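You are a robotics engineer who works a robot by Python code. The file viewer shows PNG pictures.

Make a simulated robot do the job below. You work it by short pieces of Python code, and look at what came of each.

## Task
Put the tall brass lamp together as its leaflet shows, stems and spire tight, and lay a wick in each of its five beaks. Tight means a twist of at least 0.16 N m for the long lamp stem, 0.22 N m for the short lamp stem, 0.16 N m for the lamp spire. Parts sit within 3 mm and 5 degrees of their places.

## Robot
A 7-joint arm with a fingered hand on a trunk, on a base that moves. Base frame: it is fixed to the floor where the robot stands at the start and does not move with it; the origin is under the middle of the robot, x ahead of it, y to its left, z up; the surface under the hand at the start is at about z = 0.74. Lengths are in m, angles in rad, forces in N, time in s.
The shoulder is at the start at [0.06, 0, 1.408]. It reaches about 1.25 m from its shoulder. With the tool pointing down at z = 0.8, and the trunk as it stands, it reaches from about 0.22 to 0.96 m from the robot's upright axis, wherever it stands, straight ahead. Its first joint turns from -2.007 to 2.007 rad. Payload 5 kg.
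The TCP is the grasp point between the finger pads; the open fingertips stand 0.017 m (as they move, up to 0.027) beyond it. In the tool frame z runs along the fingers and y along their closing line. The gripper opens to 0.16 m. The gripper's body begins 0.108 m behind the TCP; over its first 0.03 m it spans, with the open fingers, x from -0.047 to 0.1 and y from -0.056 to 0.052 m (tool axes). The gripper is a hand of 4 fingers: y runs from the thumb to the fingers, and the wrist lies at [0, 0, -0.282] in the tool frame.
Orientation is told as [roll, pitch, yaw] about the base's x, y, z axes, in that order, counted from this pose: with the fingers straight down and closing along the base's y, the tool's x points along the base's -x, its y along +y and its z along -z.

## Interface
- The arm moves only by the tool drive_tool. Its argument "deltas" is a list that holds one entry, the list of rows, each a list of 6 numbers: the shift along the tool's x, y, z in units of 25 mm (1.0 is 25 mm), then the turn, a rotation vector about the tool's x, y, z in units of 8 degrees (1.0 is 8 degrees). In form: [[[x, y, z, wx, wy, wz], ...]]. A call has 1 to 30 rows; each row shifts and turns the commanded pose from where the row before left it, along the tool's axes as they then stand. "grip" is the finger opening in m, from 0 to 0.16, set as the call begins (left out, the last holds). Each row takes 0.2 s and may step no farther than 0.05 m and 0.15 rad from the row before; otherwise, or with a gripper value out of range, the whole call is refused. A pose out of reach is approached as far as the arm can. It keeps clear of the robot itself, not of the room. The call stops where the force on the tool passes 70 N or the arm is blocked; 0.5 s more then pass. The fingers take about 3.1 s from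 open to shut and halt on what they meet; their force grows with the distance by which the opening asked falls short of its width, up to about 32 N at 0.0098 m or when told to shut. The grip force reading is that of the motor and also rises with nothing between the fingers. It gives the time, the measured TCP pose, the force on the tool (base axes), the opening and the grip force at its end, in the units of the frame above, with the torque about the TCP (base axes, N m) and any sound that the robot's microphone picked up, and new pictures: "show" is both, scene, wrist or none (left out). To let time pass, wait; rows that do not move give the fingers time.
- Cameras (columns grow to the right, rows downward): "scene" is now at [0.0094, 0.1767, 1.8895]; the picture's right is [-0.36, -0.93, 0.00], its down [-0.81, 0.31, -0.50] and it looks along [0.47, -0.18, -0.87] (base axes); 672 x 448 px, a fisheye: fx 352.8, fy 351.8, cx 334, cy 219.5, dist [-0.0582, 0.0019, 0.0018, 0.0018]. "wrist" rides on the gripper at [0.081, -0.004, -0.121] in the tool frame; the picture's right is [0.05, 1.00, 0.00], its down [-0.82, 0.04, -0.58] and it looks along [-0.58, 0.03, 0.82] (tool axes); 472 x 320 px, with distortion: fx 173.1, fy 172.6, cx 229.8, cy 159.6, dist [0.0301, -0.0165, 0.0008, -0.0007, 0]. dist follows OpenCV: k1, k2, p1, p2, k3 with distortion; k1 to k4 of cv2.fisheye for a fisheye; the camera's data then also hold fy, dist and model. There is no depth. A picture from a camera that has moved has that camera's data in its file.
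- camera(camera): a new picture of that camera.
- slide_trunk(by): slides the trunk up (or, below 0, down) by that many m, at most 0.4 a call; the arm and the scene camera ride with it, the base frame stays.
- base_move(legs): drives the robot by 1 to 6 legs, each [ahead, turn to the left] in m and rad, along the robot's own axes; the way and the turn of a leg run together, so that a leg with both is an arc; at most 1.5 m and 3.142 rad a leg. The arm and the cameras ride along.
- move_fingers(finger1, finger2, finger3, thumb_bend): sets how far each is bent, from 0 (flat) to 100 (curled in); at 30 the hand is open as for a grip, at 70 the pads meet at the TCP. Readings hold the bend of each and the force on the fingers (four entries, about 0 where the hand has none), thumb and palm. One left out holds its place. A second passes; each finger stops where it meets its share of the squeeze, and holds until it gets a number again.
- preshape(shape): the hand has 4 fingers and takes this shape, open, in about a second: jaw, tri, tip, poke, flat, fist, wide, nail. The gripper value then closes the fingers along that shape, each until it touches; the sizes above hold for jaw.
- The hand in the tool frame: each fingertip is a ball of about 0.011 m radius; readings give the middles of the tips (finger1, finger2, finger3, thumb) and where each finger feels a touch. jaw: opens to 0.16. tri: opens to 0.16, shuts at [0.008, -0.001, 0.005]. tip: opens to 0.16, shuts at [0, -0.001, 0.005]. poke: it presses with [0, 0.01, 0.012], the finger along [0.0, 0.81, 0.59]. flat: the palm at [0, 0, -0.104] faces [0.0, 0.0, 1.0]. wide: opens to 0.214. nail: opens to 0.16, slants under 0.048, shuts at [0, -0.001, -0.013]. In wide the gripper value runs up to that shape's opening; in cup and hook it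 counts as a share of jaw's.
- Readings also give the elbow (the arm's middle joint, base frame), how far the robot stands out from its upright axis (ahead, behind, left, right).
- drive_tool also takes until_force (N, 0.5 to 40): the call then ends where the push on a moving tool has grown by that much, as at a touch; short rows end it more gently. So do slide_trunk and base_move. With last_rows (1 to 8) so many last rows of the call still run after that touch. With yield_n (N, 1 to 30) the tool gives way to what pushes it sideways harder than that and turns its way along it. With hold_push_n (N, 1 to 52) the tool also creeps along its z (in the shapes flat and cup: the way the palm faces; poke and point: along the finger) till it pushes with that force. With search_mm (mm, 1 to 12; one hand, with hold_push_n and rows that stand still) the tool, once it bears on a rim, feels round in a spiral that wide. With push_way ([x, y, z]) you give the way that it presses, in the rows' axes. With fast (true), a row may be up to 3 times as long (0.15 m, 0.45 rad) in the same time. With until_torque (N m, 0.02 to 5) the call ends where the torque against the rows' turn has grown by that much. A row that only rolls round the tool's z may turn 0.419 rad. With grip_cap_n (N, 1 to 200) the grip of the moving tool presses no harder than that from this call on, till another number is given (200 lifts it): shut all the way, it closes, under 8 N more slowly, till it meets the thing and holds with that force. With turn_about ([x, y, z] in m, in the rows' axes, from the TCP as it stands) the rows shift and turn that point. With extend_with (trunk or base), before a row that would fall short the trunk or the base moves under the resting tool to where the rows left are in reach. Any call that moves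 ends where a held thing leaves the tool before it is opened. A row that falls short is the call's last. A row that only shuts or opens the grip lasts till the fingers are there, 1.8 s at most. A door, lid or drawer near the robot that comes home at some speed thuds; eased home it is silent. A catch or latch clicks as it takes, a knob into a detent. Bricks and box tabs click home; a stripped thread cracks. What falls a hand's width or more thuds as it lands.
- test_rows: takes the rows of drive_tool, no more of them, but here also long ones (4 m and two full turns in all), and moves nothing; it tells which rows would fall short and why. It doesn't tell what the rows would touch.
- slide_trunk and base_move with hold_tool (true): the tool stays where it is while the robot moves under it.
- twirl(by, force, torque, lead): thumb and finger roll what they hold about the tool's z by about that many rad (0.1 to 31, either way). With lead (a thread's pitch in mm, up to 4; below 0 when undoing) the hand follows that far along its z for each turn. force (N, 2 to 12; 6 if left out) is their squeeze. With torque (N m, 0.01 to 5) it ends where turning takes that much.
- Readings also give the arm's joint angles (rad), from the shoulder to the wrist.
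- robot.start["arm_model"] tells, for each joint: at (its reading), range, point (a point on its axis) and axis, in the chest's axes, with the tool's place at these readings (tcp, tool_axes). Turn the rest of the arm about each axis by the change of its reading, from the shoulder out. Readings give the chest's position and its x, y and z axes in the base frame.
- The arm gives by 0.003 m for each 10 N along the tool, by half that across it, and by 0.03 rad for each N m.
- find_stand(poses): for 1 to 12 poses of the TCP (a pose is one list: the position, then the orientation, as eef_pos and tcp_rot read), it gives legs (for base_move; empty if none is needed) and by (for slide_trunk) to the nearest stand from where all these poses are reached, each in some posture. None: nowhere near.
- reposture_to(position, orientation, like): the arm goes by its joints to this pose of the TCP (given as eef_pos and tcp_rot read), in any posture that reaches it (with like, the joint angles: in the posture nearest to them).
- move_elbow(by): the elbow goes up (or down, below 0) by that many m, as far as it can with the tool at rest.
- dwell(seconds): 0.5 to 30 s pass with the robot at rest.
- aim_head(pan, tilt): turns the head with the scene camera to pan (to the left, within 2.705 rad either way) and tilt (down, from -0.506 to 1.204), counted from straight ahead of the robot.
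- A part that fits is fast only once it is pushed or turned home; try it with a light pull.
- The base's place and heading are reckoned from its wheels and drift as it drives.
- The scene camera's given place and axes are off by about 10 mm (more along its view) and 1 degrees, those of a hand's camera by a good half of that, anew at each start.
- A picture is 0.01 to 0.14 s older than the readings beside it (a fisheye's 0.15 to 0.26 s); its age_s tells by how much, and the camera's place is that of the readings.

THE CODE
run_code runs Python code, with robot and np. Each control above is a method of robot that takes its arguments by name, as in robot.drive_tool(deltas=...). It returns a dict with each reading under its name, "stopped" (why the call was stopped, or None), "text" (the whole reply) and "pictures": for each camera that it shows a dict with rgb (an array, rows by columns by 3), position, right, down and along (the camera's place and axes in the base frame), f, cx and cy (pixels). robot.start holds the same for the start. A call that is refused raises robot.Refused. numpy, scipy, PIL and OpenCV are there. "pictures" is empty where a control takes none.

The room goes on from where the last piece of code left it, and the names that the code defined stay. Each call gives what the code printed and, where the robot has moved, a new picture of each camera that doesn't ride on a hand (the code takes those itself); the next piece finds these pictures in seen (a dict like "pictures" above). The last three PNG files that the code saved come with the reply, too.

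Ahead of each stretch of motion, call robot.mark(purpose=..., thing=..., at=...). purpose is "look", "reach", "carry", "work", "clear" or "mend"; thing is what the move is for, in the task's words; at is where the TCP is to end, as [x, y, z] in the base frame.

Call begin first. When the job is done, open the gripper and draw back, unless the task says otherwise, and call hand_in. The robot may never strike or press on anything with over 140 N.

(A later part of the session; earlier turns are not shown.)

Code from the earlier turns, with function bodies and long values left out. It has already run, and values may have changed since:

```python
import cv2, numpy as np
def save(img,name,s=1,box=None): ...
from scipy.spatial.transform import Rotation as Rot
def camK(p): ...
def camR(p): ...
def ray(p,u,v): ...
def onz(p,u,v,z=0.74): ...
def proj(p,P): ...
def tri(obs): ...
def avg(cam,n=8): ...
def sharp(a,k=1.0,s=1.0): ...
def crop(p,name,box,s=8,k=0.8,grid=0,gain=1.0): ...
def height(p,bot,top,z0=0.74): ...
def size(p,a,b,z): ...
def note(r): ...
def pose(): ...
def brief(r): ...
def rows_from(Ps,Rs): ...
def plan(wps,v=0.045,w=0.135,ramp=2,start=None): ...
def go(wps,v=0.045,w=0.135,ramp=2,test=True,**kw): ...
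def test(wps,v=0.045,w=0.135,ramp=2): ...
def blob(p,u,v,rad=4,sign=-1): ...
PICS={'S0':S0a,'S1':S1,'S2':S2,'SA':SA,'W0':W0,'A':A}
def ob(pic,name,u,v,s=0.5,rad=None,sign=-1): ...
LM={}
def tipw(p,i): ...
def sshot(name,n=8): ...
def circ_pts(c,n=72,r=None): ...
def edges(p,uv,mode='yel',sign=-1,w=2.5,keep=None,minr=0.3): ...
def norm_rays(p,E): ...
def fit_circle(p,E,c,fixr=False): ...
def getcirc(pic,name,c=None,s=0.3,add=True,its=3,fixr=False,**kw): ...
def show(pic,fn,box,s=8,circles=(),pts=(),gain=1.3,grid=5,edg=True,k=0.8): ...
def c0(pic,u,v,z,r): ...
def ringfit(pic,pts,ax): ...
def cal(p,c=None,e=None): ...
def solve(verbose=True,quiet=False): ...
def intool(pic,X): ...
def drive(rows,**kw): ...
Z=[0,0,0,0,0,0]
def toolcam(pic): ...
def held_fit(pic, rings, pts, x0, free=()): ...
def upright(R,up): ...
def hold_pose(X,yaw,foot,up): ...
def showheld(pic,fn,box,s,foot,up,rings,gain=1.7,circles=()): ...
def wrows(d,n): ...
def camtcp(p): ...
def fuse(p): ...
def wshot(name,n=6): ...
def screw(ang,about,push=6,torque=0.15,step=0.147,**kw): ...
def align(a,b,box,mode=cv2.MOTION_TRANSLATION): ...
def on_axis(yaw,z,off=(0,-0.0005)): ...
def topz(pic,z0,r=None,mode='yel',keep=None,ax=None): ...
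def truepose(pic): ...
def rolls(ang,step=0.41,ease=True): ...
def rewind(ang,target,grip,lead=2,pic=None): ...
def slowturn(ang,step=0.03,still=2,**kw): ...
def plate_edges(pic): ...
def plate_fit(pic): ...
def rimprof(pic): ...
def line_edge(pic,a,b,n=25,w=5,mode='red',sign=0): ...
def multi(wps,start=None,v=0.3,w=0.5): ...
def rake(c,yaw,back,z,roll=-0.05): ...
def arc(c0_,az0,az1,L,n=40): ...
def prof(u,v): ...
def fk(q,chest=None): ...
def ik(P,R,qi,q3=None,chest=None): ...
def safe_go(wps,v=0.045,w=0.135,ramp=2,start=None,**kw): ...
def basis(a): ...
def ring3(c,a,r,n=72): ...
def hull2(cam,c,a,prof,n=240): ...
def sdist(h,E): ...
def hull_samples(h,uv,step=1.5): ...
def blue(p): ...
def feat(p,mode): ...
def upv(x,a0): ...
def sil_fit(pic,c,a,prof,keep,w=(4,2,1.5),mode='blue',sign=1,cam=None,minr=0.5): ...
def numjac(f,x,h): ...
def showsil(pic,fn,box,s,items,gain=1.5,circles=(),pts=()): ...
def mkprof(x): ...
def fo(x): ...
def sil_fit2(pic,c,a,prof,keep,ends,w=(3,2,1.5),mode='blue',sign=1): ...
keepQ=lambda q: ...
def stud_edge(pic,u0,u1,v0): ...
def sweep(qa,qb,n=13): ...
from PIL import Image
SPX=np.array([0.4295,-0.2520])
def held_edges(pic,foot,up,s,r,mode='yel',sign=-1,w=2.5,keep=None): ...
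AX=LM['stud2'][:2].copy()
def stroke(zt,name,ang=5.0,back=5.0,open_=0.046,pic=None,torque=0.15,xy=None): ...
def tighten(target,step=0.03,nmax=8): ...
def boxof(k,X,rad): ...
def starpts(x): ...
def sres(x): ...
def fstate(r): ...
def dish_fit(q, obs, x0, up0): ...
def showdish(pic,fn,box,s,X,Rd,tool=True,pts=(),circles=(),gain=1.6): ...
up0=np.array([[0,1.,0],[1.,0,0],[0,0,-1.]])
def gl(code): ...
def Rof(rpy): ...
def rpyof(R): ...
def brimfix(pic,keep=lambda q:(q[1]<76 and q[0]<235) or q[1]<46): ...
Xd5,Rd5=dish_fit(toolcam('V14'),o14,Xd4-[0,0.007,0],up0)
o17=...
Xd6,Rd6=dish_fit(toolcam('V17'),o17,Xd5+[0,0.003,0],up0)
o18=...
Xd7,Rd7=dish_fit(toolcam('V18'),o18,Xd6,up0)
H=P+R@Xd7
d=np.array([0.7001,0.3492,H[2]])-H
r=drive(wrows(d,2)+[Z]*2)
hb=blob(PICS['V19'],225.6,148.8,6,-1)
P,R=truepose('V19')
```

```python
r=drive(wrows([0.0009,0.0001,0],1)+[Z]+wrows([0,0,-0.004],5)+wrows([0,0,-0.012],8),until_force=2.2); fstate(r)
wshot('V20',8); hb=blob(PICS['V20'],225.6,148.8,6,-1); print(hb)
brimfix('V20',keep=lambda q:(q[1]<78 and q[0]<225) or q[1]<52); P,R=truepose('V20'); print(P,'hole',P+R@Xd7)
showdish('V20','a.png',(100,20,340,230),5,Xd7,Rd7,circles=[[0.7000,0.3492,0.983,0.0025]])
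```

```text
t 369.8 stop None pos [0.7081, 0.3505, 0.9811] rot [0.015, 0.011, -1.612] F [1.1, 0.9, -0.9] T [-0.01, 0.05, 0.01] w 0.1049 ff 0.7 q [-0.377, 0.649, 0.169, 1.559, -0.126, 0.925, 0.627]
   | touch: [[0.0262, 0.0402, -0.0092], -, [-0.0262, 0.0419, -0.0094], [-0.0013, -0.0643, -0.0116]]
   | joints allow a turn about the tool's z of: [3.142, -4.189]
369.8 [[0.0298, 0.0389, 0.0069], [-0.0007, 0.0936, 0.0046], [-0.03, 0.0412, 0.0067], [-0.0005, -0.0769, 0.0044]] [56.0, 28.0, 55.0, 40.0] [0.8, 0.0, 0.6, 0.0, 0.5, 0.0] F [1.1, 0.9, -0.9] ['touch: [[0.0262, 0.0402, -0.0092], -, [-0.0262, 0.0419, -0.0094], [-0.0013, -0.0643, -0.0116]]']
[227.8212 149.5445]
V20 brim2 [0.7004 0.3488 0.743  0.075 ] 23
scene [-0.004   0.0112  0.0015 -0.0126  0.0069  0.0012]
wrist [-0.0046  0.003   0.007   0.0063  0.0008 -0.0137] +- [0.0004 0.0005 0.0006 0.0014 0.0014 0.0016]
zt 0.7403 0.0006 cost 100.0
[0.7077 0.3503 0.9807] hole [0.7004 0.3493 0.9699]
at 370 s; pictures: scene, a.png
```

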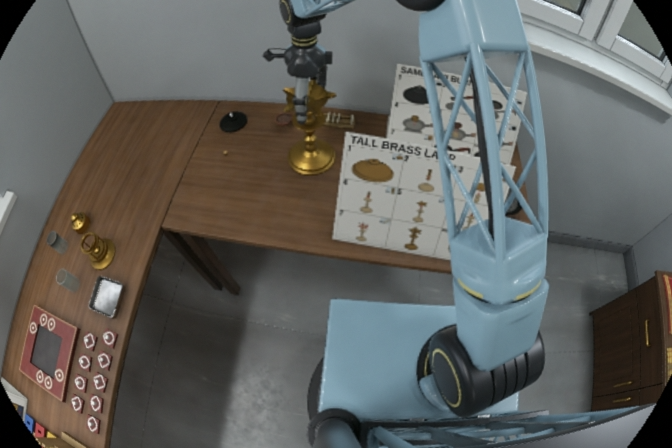

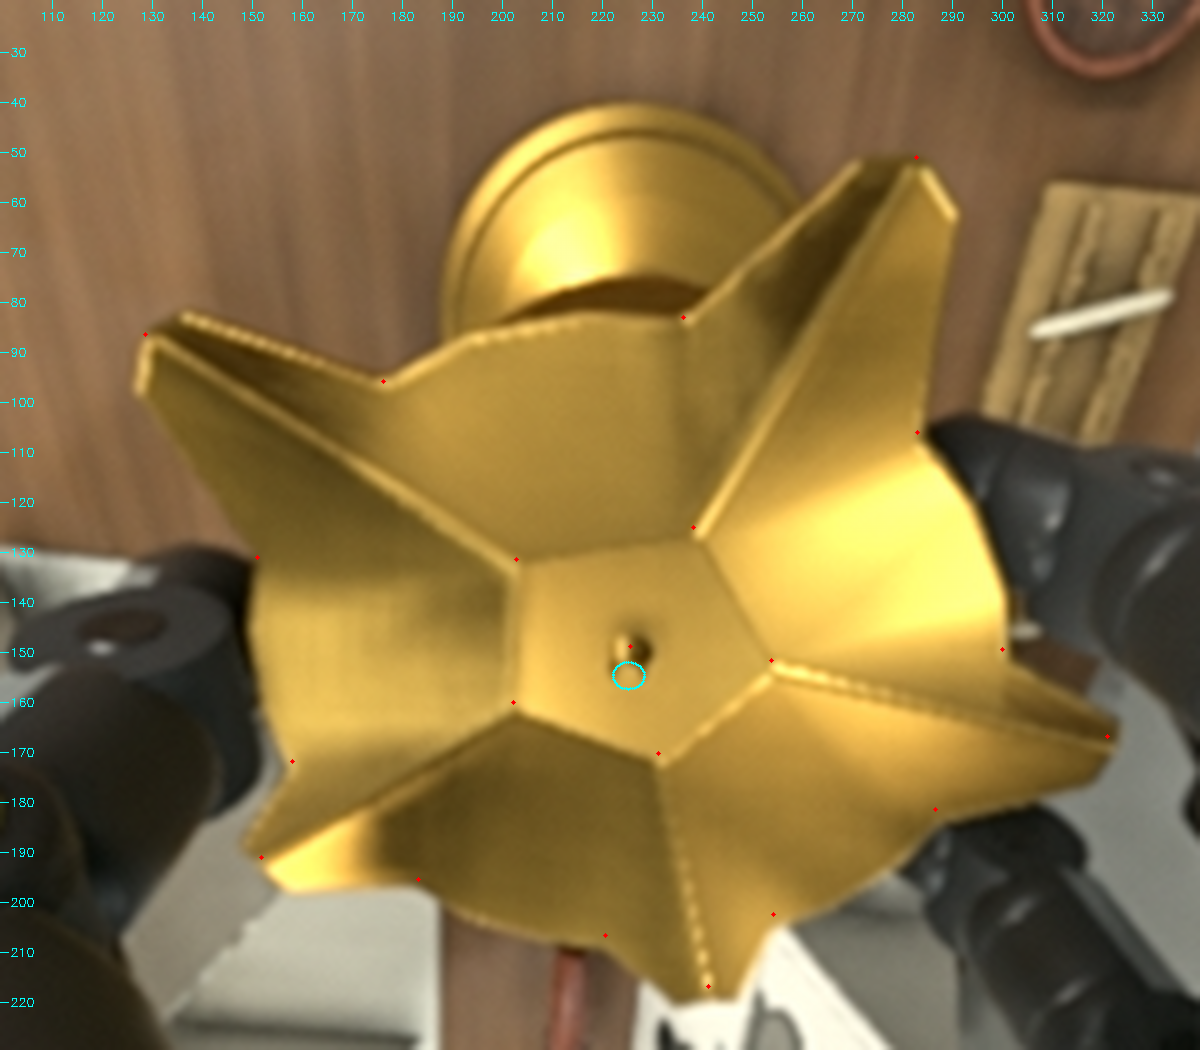

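```python
robot.mark(purpose='clear',thing='star oil dish',at=[0.708,0.35,1.05])
r=drive([Z]*5,grip=0.16); fstate(r); print(r['shape'])
wshot('V21',6)
print('ridge',ringfit('T2',[(239.8,203),(245,198.7),(254,196.5),(262,198.3),(266.5,203)],SPX))
print('low',ringfit('T2',[(239.3,198),(241.5,193.3),(247,190),(259,190.5),(263.3,194),(265,198)],SPX))
print('small',ringfit('T2',[(248,220),(250.5,217),(255,215.7),(260,217.5),(262.3,221)],SPX))
print('T1 bulb',ringfit('T1',[(237.2,157),(239.5,152.5),(246.5,150.3),(253.5,152.5),(256.5,157.5)],SPX))
p=cal(PICS['T2'])
for z in np.arange(0.74,0.84,0.01): print(round(z,3),proj(p,[*SPX,z])[0].round(1))
show('T2','b.png',(228,165,280,260),s=10,gain=2.0,edg=False,k=1.2,circles=[[*SPX,0.742,0.018],[*SPX,0.772,0.0145],[*SPX,0.779,0.0145]])
show('V21','a.png',(40,20,440,260),s=3,gain=1.6,edg=False,grid=20)
```

```text
t 372.2 stop None pos [0.708, 0.3503, 0.9811] rot [0.017, 0.011, -1.612] F [0.1, -0.1, -0.1] T [0.02, -0.01, 0.01] w 0.1599 ff 0.1 q [-0.377, 0.649, 0.169, 1.56, -0.126, 0.923, 0.627]
   | mean force: [0.22, 0.03, -0.25]
   | joints allow a turn about the tool's z of: [3.142, -4.189]
372.2 [[0.0303, 0.1235, -0.0131], [-0.0006, 0.091, 0.0061], [-0.0302, 0.124, -0.0145], [-0.0005, -0.0933, 0.0039]] [2.0, 30.0, 2.0, 30.0] [0.0, 0.1, 0.0, 0.0, 0.0, 0.0] F [0.1, -0.1, -0.1] ['mean force: [0.22, 0.03, -0.25]']
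tip
ridge (array([0.7808, 0.0146]), array([ 0.0001, -0.0002,  0.0001,  0.0001, -0.0001]))
low (array([0.7701, 0.014 ]), array([-0.0002,  0.0001,  0.0002, -0.0001, -0.0003,  0.0003]))
small (array([0.798, 0.007]), array([-0.0004,  0.    ,  0.0004, -0.0004,  0.0003]))
T1 bulb (array([0.7771, 0.0144]), array([ 0.0001,  0.0008, -0.0003, -0.0006, -0.    ]))
0.74 [249.5 180. ]
0.75 [250.2 185.6]
0.76 [251.  191.7]
0.77 [251.9 198.4]
0.78 [252.8 205.6]
0.79 [253.8 213.6]
0.8 [255.  222.4]
0.81 [256.3 232.1]
0.82 [257.7 242.9]
0.83 [259.3 255. ]
at 372 s; pictures: scene, b.png, a.png
```

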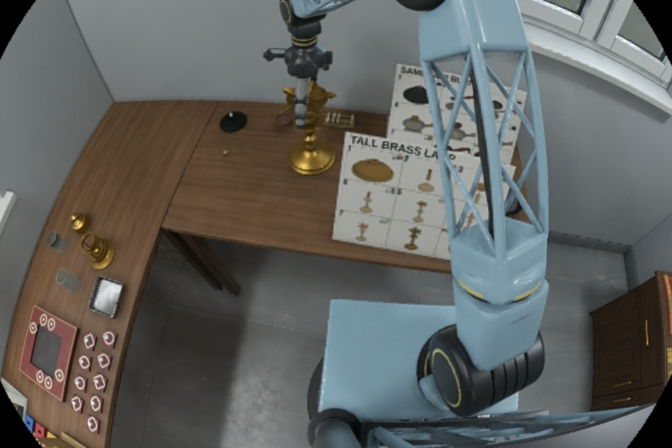

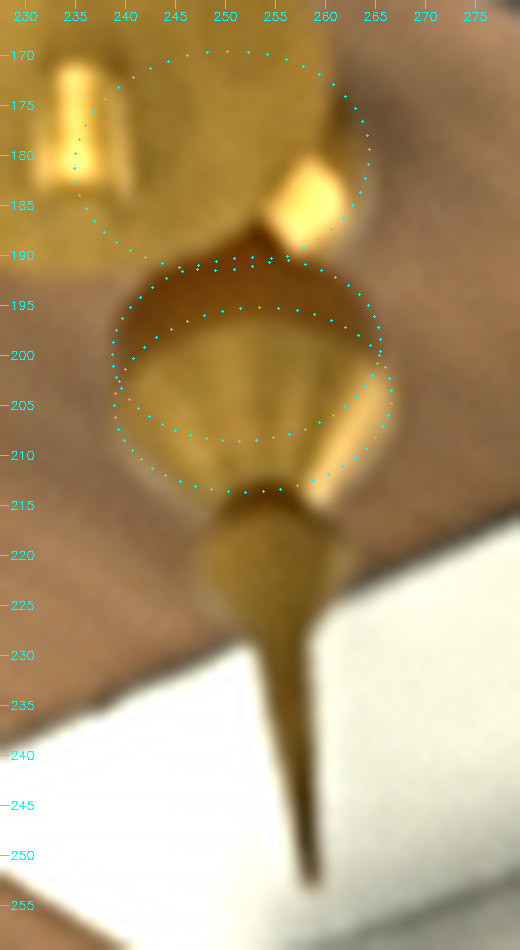

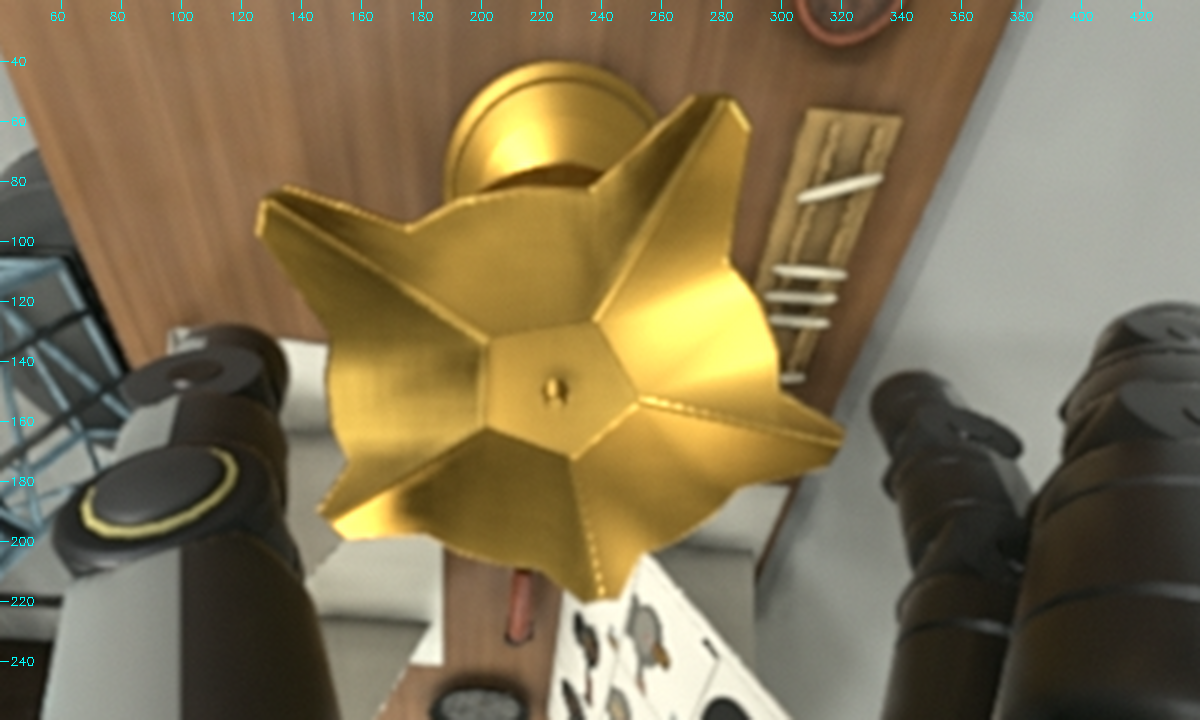

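```python
LP=np.array([[0.419,0.256,0.74],[0.374,-0.166,0.74],[0.574,0.241,1.0],[0.524,-0.18,1.005]]); Lc=LP.mean(0); Ln=np.linalg.svd(LP-Lc)[2][2]; Ln*=np.sign(Ln[2])
def onleaf(p,u,v): d=ray(p,u,v); o=p['position']; return o+d*((Lc-o)@Ln)/(d@Ln)
pan=onleaf(cal(PICS['ST1']),460.3,247.3); print(Ln,pan,onleaf(cal(PICS['ST1']),449,247.3),onleaf(cal(PICS['ST1']),412,238))
LK=pan+[-0.05,0.0,0.085]; print(LK, (LK+[0.05,0,-0.017]-Lc)@Ln)
wpC=[([0.708,0.35,1.04],[0,0,-1.6]),([0.63,0.25,1.10],[0,0,-1.15]),([0.46,0.02,1.07],[0,0,-0.45]),([LK[0]+0.01,LK[1]+0.015,0.95],[0,0,-0.15]),(LK,[0,0,-0.1])]
rows,Y=plan(wpC,v=0.045,start=truepose('V21')); print(len(rows),robot.test_rows(deltas=[rows])['text'])
wpD=[([0.385,-0.215,0.885],[0,0,0.6]),([*SPX,0.868],[0,0,1.05])]
rows2,Y=plan(wpD,v=0.035,start=(LK,Rof([0,0,-0.1]))); rows3,Y=plan([([*SPX,0.78],[0,0,1.05])],start=(np.r_[SPX,0.868],Rof([0,0,1.05])),ramp=0)
print(len(rows2),len(rows3)); 
rowsA,_=plan(wpC,v=0.1,w=0.3,ramp=0,start=truepose('V21'))
print(robot.test_rows(deltas=[rowsA+rows2+rows3])['text'])
```

```text
[-0.858   0.0997  0.5039] [ 0.4051 -0.0935  0.782 ] [ 0.4054 -0.0623  0.7763] [0.4212 0.0427 0.7825]
[ 0.3551 -0.0935  0.867 ] 0.03426621670008239
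19 would fall short: row 16, 17, 18, 19 (row 16: joint 4 at its end (1 is at the shoulder); short by 0.034 m and 0.035 rad; the last pose is in reach with the trunk moved by 0.2 m; with extend_with the robot looks for a place from which the rows are in reach)
fingertips at the last pose, as now bent (base frame): [[0.338, 0.032, 0.878], [0.365, -0.003, 0.859], [0.398, 0.027, 0.881], [0.346, -0.186, 0.861]]
11 2
would fall short: row 7, 8, 9, 10, 11, 12 (row 7: joint 4 at its end (1 is at the shoulder); short by 0.033 m and 0.052 rad; another posture of the arm reaches the last pose; with extend_with the robot looks for a place from which the rows are in reach)
fingertips at the last pose, as now bent (base frame): [[0.309, -0.217, 0.791], [0.351, -0.207, 0.772], [0.338, -0.164, 0.793], [0.511, -0.298, 0.774]]
at 372 s; pictures: scene
```

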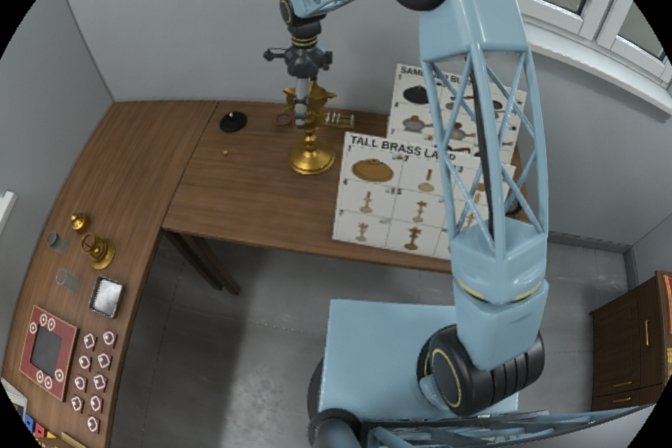

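```python
LK=np.array([0.372,-0.170,0.872])
wpC=[([0.708,0.35,1.04],[0,0,-1.6]),([0.63,0.24,1.10],[0,0,-1.15]),([0.47,-0.02,1.07],[0,0,-0.35]),([0.39,-0.15,0.95],[0,0,0.1]),(LK,[0,0,0.2])]
rows,Y=plan(wpC,v=0.045,start=truepose('V21')); t=robot.test_rows(deltas=[rows]); print(len(rows),t['text'])
wpD=[([0.40,-0.225,0.875],[0,0,0.7]),([*SPX,0.865],[0,0,1.05])]
rows2,Y=plan(wpD,v=0.035,start=(LK,Rof([0,0,0.2]))); rows3,Y=plan([([*SPX,0.78],[0,0,1.05])],start=(np.r_[SPX,0.865],Rof([0,0,1.05])),ramp=0)
rowsA,_=plan(wpC,v=0.1,w=0.3,ramp=0,start=truepose('V21'))
print(robot.test_rows(deltas=[rowsA+rows2+rows3])['text'])
if t['text'].startswith('every'):
    robot.mark(purpose='look',thing='leaflet of the tall brass lamp',at=list(map(float,LK)))
    r=drive(rows); wshot('W1',16); save(PICS['W1']['rgb'],'a.png',3)
```

```text
20 every row is in reach
fingertips at the last pose, as now bent (base frame): [[0.319, -0.056, 0.883], [0.355, -0.081, 0.864], [0.378, -0.043, 0.885], [0.391, -0.261, 0.866]]
every row is in reach
fingertips at the last pose, as now bent (base frame): [[0.309, -0.217, 0.791], [0.352, -0.207, 0.772], [0.338, -0.164, 0.793], [0.511, -0.298, 0.774]]
t 376.8 stop None pos [0.3735, -0.1709, 0.8723] rot [0.007, 0.001, 0.194] F [0.1, 0.9, 0.0] T [0.01, 0.0, 0.0] w 0.1599 ff 0.1 q [0.51, 0.319, 0.009, 2.56, 0.009, 0.265, -2.276]
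   | joints allow a turn about the tool's z of: [6.283, -1.92]
at 377 s; pictures: scene, a.png
```

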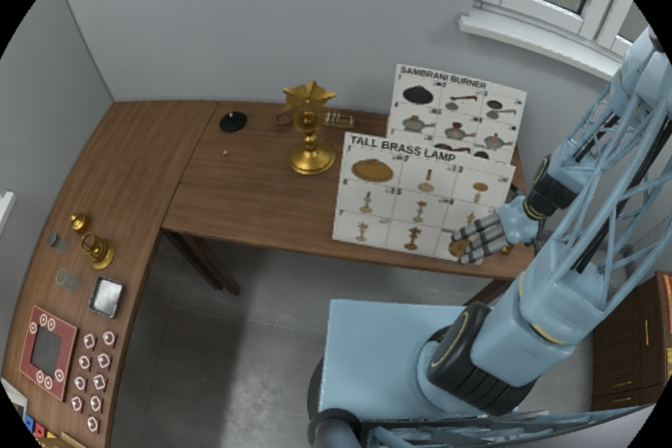

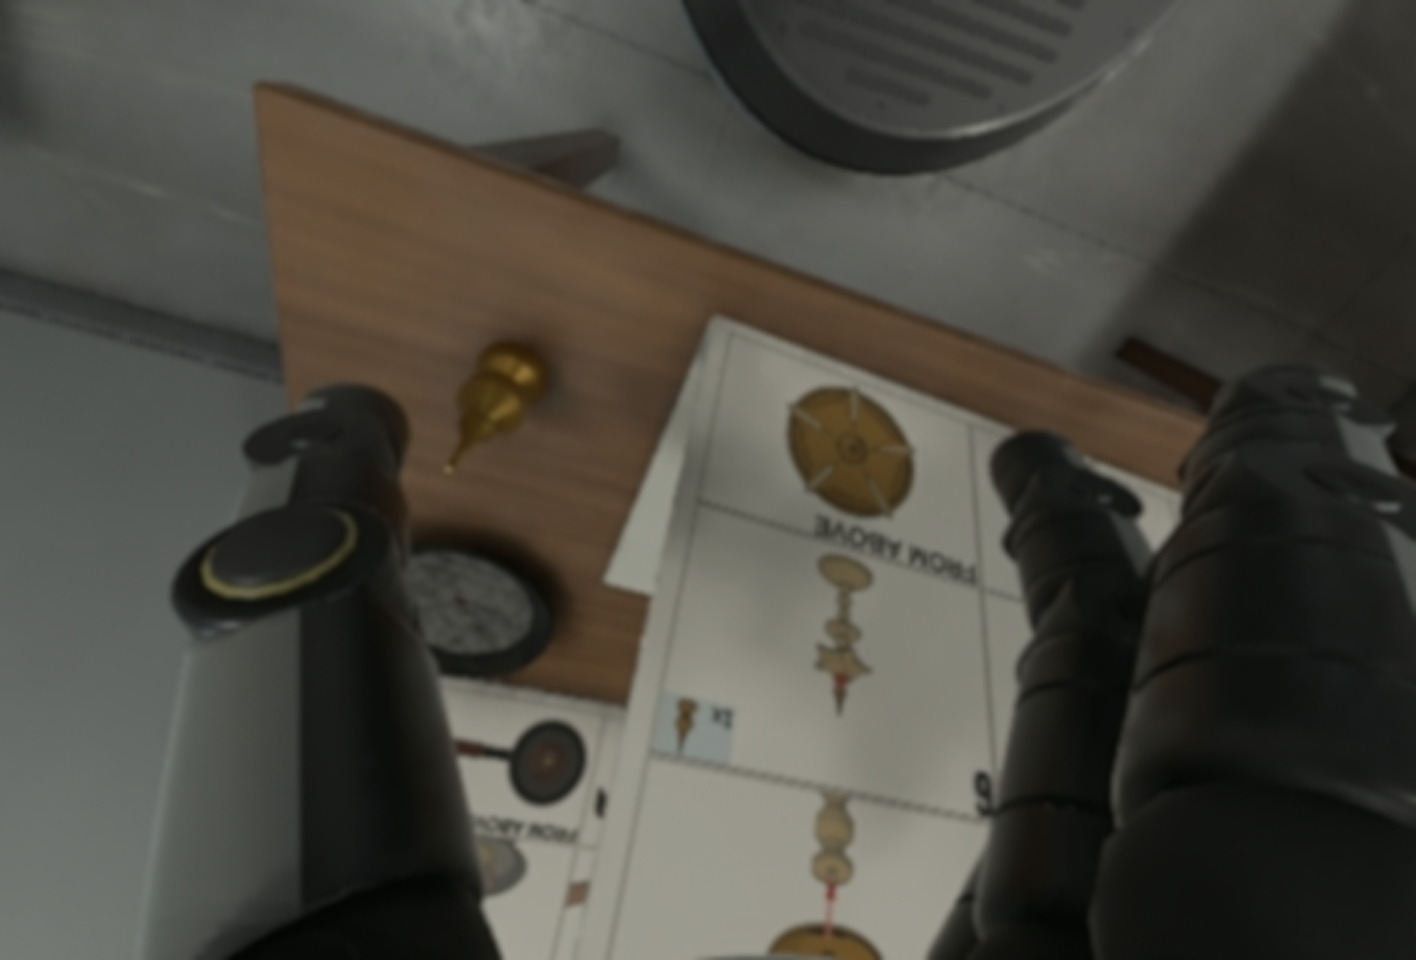

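```python
p=cal(PICS['W1']); c=onleaf(p,284,149.3); ex=np.cross([0,0,1.],Ln); ex/=np.linalg.norm(ex); ey=np.cross(Ln,ex)
N=900; half=0.045; g=np.linspace(-half,half,N); GX,GY=np.meshgrid(g,-g); PW=c+GX.reshape(-1,1)*ex+GY.reshape(-1,1)*ey
uv=proj(p,PW).reshape(N,N,2).astype(np.float32)
f=p['f32'].astype(np.float32); 
# Richardson-Lucy style sharpening
def rl(f,sig=1.0,n=25):
    e=f.copy()+1; 
    for i in range(n): e*=cv2.GaussianBlur((f+1)/(cv2.GaussianBlur(e,(0,0),sig)+1e-3),(0,0),sig)
    return e
fs=rl(f); im=cv2.remap(fs,uv[...,0],uv[...,1],cv2.INTER_LANCZOS4); Image.fromarray(np.clip(im*1.7,0,255).astype(np.uint8)).save('a.png')
print(tri([(p,149.3,157.3),(cal(PICS['T2']),258.7,253.5),(cal(PICS['T1']),249.5,182.5)]))
show('W1','b.png',(135,100,200,170),s=12,gain=2.0,edg=False,k=1.2,circles=[[*SPX,0.742,0.018],[*SPX,0.781,0.0145]],pts=[[*SPX,0.829]])
```

```text
(array([ 0.4301, -0.2521,  0.829 ]), array([0.0002, 0.0004, 0.0003]))
at 377 s; pictures: a.png, b.png
```

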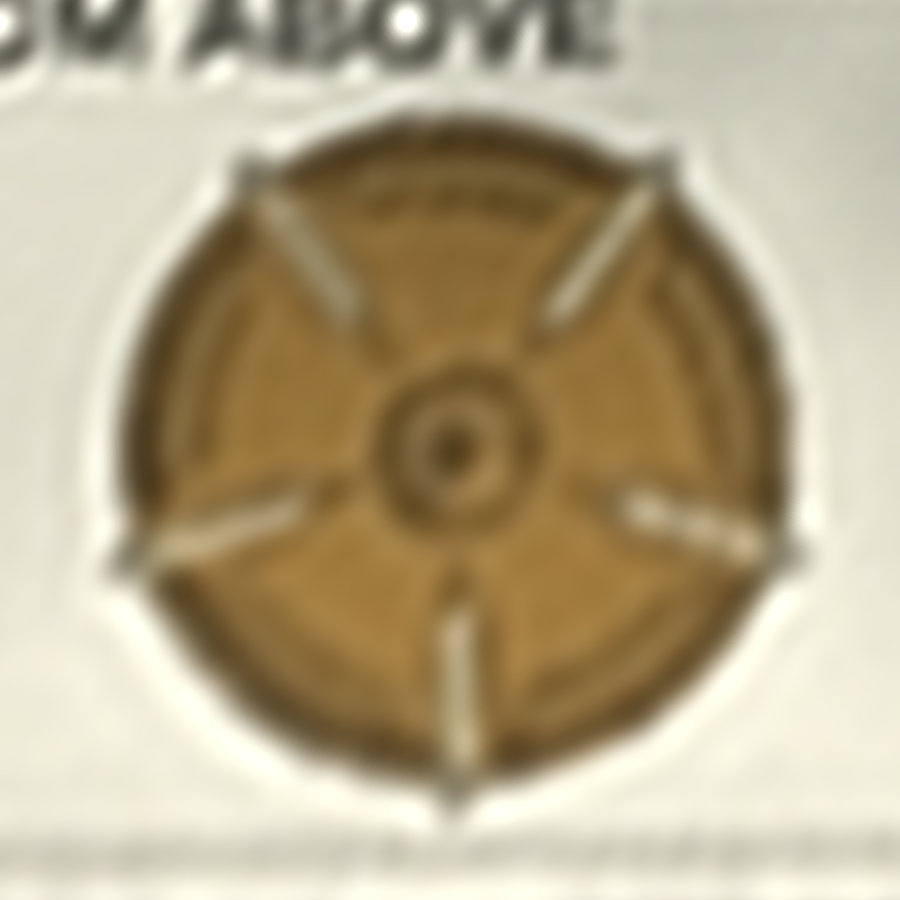

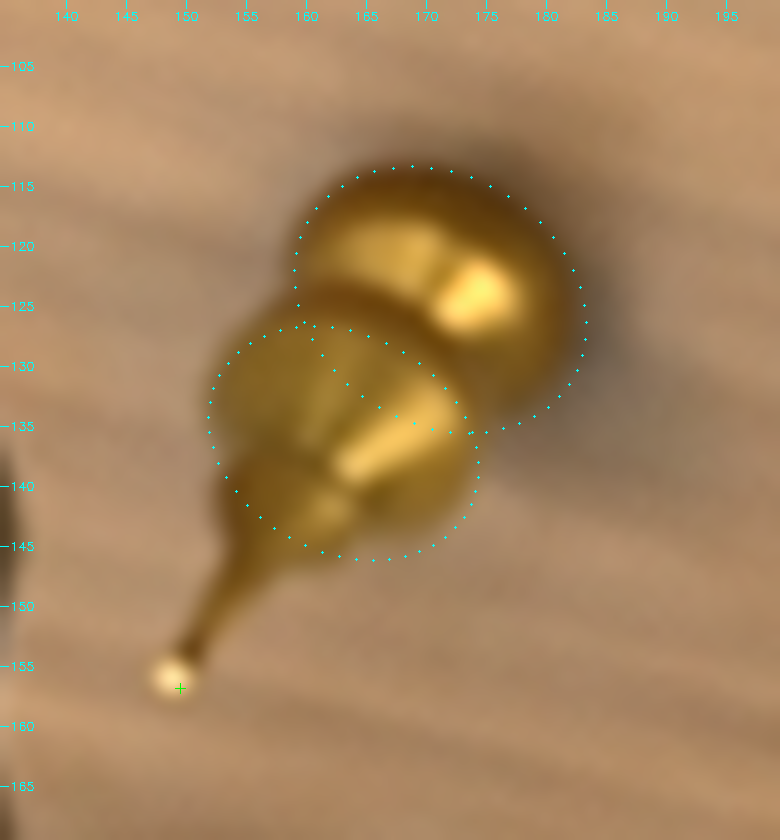

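```python
SPX=np.array([0.4299,-0.2523])
robot.mark(purpose='reach',thing='lamp spire',at=[*map(float,SPX),0.78])
wpD=[([0.405,-0.228,0.874],[0,0,0.7]),([*SPX,0.858],[0,0,1.03]),([*SPX,0.825],[0,0,1.05]),([*SPX,0.7805],[0,0,1.05])]
r=safe_go(wpD,v=0.018,w=0.11,start=truepose('W1'),grip=0.05)
wshot('W2'); print(PICS['W2']['tips'],intool('W2',[*SPX,0.7755]))
show('W2','a.png',(170,100,300,230),s=8,gain=1.8,circles=[[*SPX,0.781,0.0145],[*SPX,0.770,0.014],[*SPX,0.742,0.018]],pts=[[*SPX,0.829]],grid=10)
```

```text
t 380.1 stop None pos [0.4298, -0.2532, 0.7795] rot [-0.005, 0.002, 1.057] F [-0.2, 0.3, 0.4] T [0.0, 0.02, 0.01] w 0.0493 ff 0.0 q [0.775, 0.63, 0.199, 2.349, -0.623, 0.202, -2.628]
   | joints allow a turn about the tool's z of: [6.283, -1.047]
[[ 0.0303  0.1235 -0.0139]
 [ 0.0004  0.0347  0.0053]
 [-0.0296  0.1248 -0.0144]
 [ 0.     -0.038   0.004 ]] [-0.0005  0.0005  0.0043]
at 380 s; pictures: scene, a.png
```

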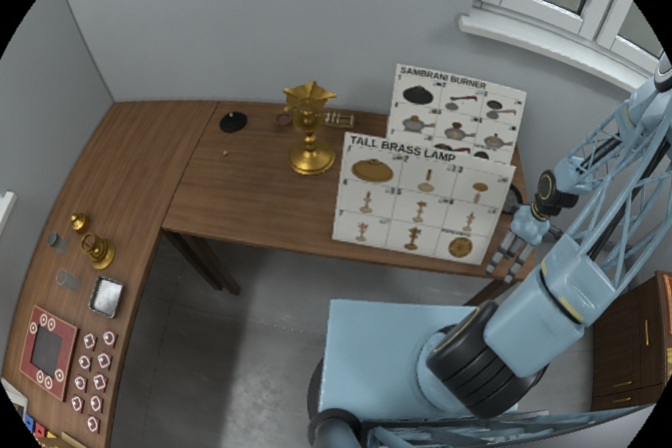

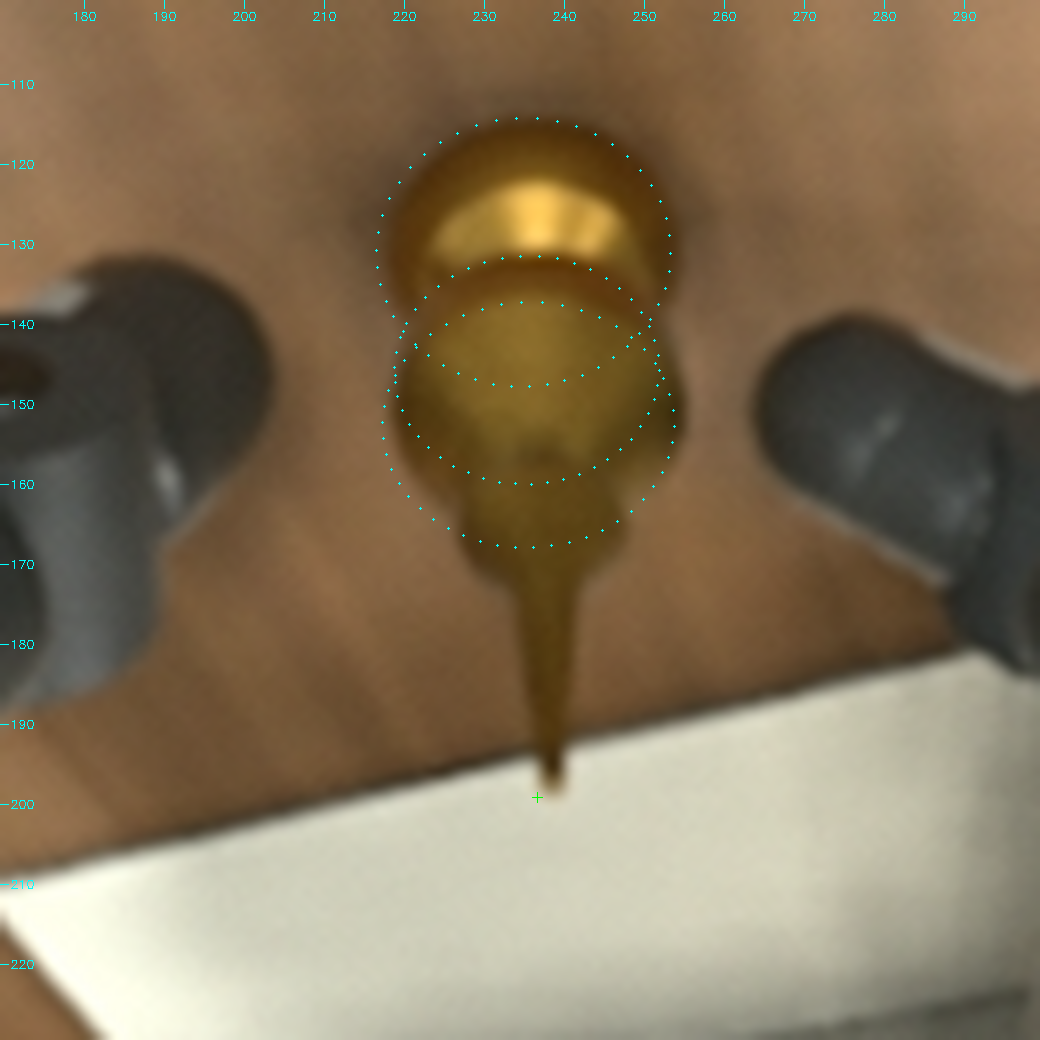

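```python
r=drive([[-0.0003/.025,0.0015/.025,0,0,0,0]]+[Z]*3,grip=0.0,grip_cap_n=32); fstate(r)
wshot('W3')
robot.mark(purpose='carry',thing='lamp spire',at=[float(AX[0]),float(AX[1]),1.02])
r=drive(wrows([0,0,0.004],1)+wrows([0,0,0.03],3)); fstate(r)
wshot('W4')
footP=np.array([-0.0002,0,0.0397]); upP=np.array([0,0,-1.])
showheld('W3','a.png',(190,100,280,210),8,footP,upP,[(0.002,0.018),(0.041,0.0145),(0.089,0.001)],gain=2)
showheld('W4','b.png',(190,100,280,210),8,footP,upP,[(0.002,0.018),(0.041,0.0145),(0.089,0.001)],gain=2)
```

```text
t 381.4 stop None pos [0.4304, -0.2518, 0.7792] rot [-0.006, 0.002, 1.056] F [-0.6, -0.3, 0.3] T [0.0, -0.03, -0.01] w 0.0259 ff 22.3 q [0.773, 0.63, 0.195, 2.351, -0.623, 0.199, -2.627]
   | mean force: [-0.03, -0.21, 0.08]
   | touch: [-, [0.0009, 0.0144, 0.0077], -, [0.0007, -0.0143, 0.0047]]
   | joints allow a turn about the tool's z of: [6.283, -1.047]
381.4 [[0.0302, 0.1211, -0.0118], [0.0001, 0.0252, 0.0056], [-0.0296, 0.1248, -0.0144], [0.0005, -0.0264, 0.0038]] [3.0, 63.0, 1.0, 64.0] [0.1, 2.0, 0.0, 0.0, 1.8, 0.0] F [-0.6, -0.3, 0.3] ['mean force: [-0.03, -0.21, 0.08]', 'touch: [-, [0.0009, 0.0144, 0.0077], -, [0.0007, -0.0143, 0.0047]]']
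t 382.7 stop None pos [0.4293, -0.2513, 0.8144] rot [-0.006, 0.002, 1.056] F [0.1, -0.2, -1.6] T [-0.01, 0.0, 0.04] w 0.0264 ff 31.7 q [0.853, 0.557, 0.288, 2.363, -0.586, 0.278, -2.663]
   | touch: [-, [0.0, 0.0159, 0.0049], -, [0.0011, -0.014, 0.0036]]
   | joints allow a turn about the tool's z of: [6.283, -0.873]
382.7 [[0.0297, 0.0974, 0.0038], [0.0, 0.0227, 0.0065], [-0.0298, 0.097, 0.0042], [0.0004, -0.0235, 0.003]] [25.0, 64.0, 24.0, 64.0] [0.1, 28.9, 0.0, 0.1, 28.7, 0.0] F [0.1, -0.2, -1.6] ['touch: [-, [0.0, 0.0159, 0.0049], -, [0.0011, -0.014, 0.0036]]']
at 383 s; pictures: scene, a.png, b.png
```

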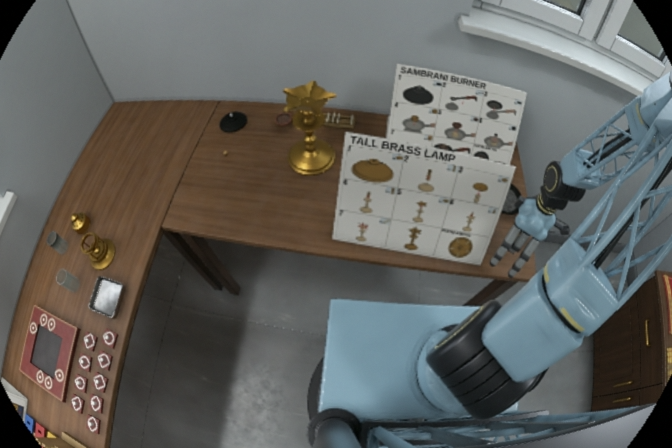

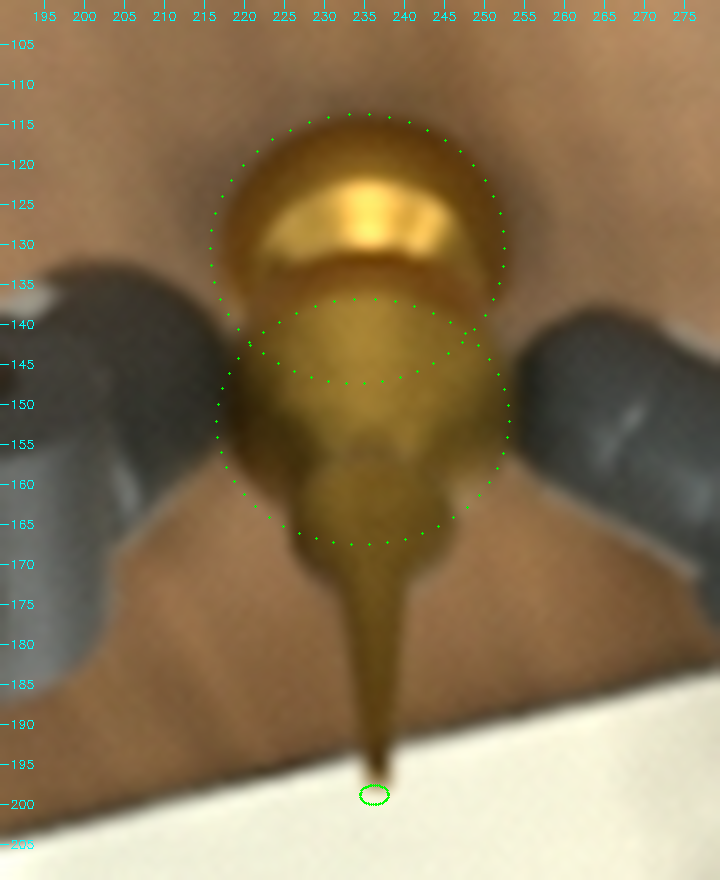

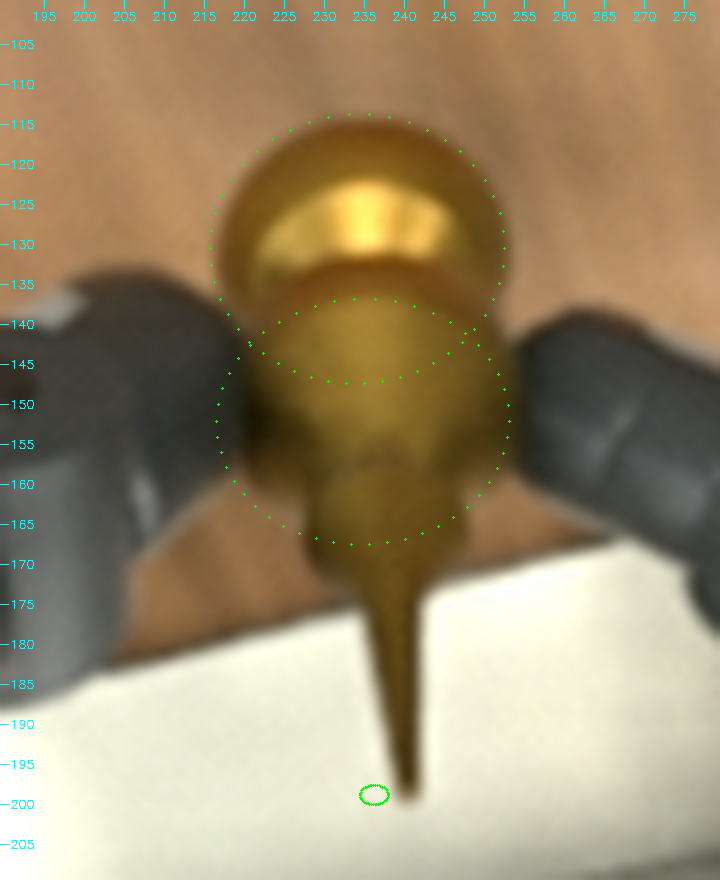

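```python
AX=np.array([0.7001,0.3492])
Ef=held_edges('W4',footP,upP,0.002,0.018,mode='blue',sign=1,w=2.5,keep=lambda q:q[1]<134)
footP,upP=held_fit('W4',[(0.002,0.0178,Ef)],[(0.0885,np.array([240.4,199.3]))],[*footP,0,0])
Pt,Et=hold_pose([*AX,0.996],2.0,footP,upP); print(Pt,Et)
wpE=[([0.43,-0.245,0.98],[0,0,1.1]),([0.485,-0.05,1.11],[0,0,1.4]),([0.63,0.26,1.115],[0,0,1.85]),([0.695,0.343,1.08],Et),(Pt,Et)]
r=safe_go(wpE,v=0.046,w=0.14,start=truepose('W4'))
if r: wshot('W5',8); showheld('W5','a.png',(110,20,370,230),5,footP,upP,[(0.002,0.0178),(0.0885,0.001)],gain=1.6,circles=[[*AX,0.9835,0.0025],LM['brim2']])
```

```text
foot [-0.0004  0.0007  0.039 ] up [ 0.0028  0.0181 -0.9998] tilt deg [0.1625 1.036 ] r [] rms 0.12
[0.7015 0.3496 1.035 ] [0.0181 0.0028 2.    ]
t 388.9 stop None pos [0.7021, 0.3509, 1.0321] rot [0.018, -0.002, 2.003] F [-0.4, -0.1, -2.5] T [0.0, -0.03, -0.04] w 0.0264 ff 32.4 q [0.185, 0.942, 1.196, 1.503, -0.881, 1.326, -2.475]
   | touch: [-, [0.0005, 0.0157, 0.0051], -, [0.0005, -0.0138, 0.0038]]
   | joints allow a turn about the tool's z of: [6.283, -0.698]
at 389 s; pictures: scene, a.png
```

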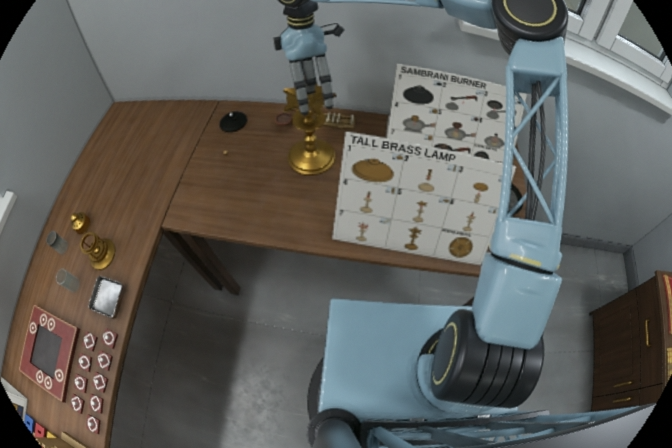

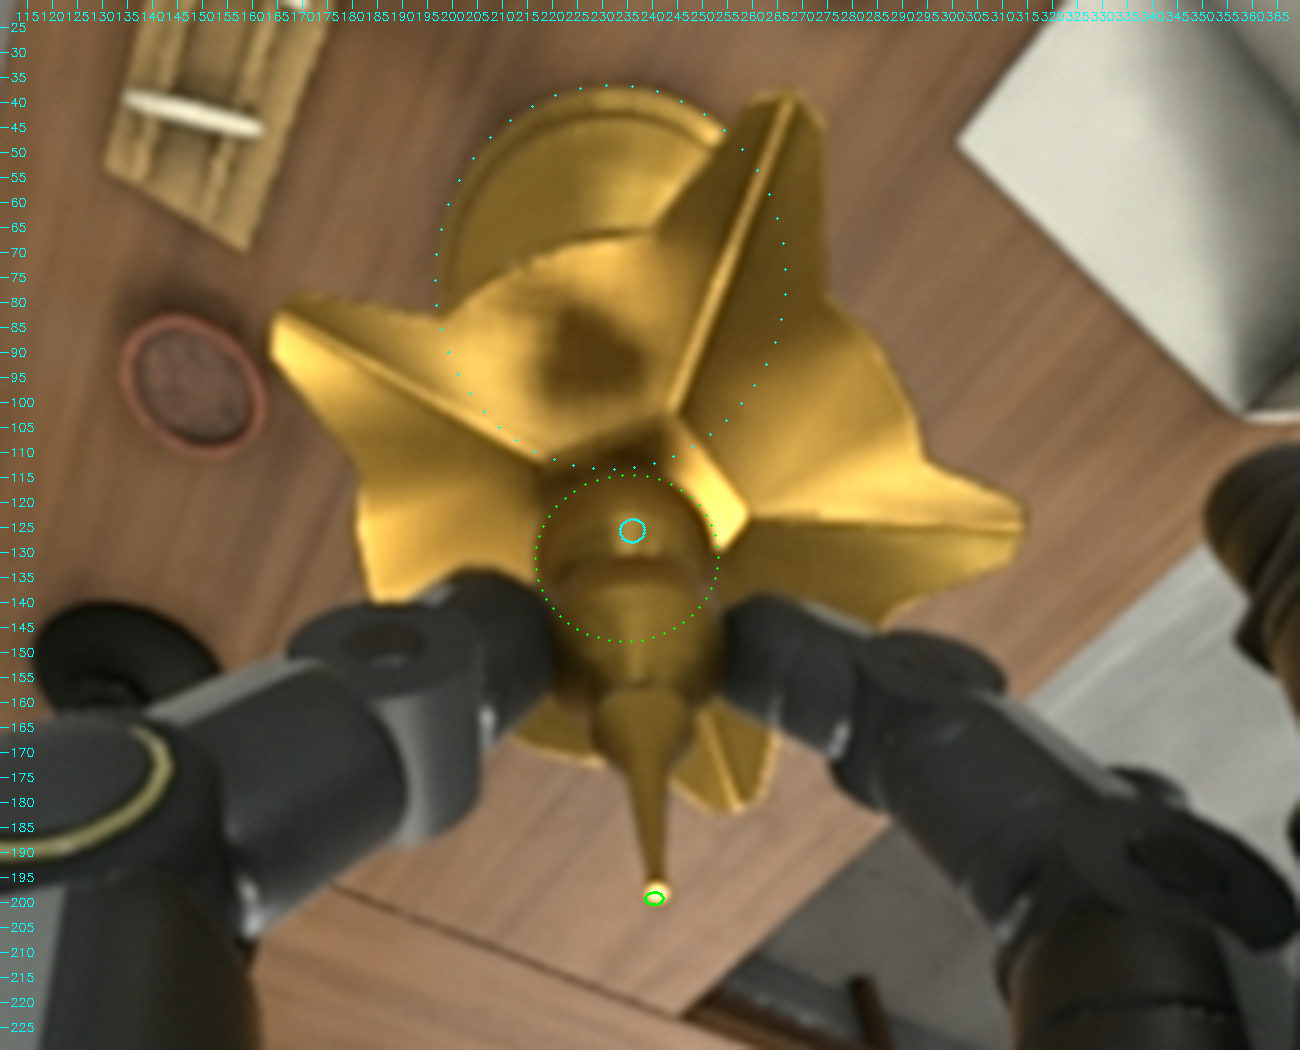

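```python
o5w=dict(f=[(244.5,102.7),(259.5,123),(218,112.3)],t=[(267.5,38),(315.3,125),(256,182),(166,81)],n=[(241,65.5),(275,80),(294.3,112),(286,145),(198.5,82.5),(181.5,114)],h=[])
upw=np.eye(3)
Xw,Rw=dish_fit(cal(PICS['W5']),o5w,[*AX,0.9706],Rot.from_euler('z',-0.0).as_matrix())
brimfix('W5',keep=lambda q:(q[1]<79 and q[0]<235) or q[1]<43)
Xw,Rw=dish_fit(cal(PICS['W5']),o5w,[*AX,0.9706],upw)
P,R=truepose('W5'); print(P,'foot',P+R@footP,R@upP)
o21=dict(f=[(238.7,126.7),(252.7,153),(230.7,172.7),(201.3,162),(201.3,133.3)],t=[(278.5,52),(321,167),(240,220),(148.5,193),(127.5,85.5)],n=[(237,83),(282.5,108),(299.5,151),(286,184),(253.5,205),(219.5,210),(181,197.5),(155.5,172.5),(149,131),(175.3,95.7)],h=[])
brimfix('V21',keep=lambda q:(q[1]<78 and q[0]<225) or q[1]<52)
X21,R21=dish_fit(cal(PICS['V21']),o21,[*AX,0.9706],upw)
showdish('V21','a.png',(190,115,270,185),12,X21,R21,tool=False,circles=[[*AX,0.9835,0.0025]])
showdish('W5','b.png',(150,25,330,195),6,Xw,Rw,tool=False,circles=[[*AX,0.9835,0.0025]])
```

```text
dish [0.6981 0.3498 0.9716] up [ 0.0078 -0.026   0.9996] beak [ 0.9941 -0.1083 -0.0105] rms 1.03
W5 brim2 [0.6985 0.3497 0.743  0.0753] 24
scene [-0.0041  0.0112  0.0017 -0.0126  0.0069  0.0013]
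wrist [-0.0046  0.003   0.0071  0.0066  0.0005 -0.0138] +- [0.0004 0.0005 0.0006 0.0014 0.0014 0.0016]
zt 0.7403 0.0006 cost 101.2
dish [0.6987 0.3497 0.9716] up [ 0.0064 -0.0257  0.9996] beak [ 0.9941 -0.1083 -0.0092] rms 1.03
[0.7025 0.3514 1.0324] foot [0.7011 0.3512 0.9935] [ 0.0006 -0.0042  1.    ]
V21 brim2 [0.7001 0.3488 0.7431 0.0751] 23
scene [-0.0041  0.0112  0.0017 -0.0126  0.0069  0.0013]
wrist [-0.0046  0.003   0.0071  0.0066  0.0005 -0.0138] +- [0.0004 0.0005 0.0006 0.0014 0.0014 0.0016]
zt 0.7403 0.0006 cost 101.4
dish [0.6995 0.3482 0.9715] up [-0.017  -0.0045  0.9998] beak [ 0.995  -0.0988  0.0165] rms 0.81
at 389 s; pictures: a.png, b.png
```

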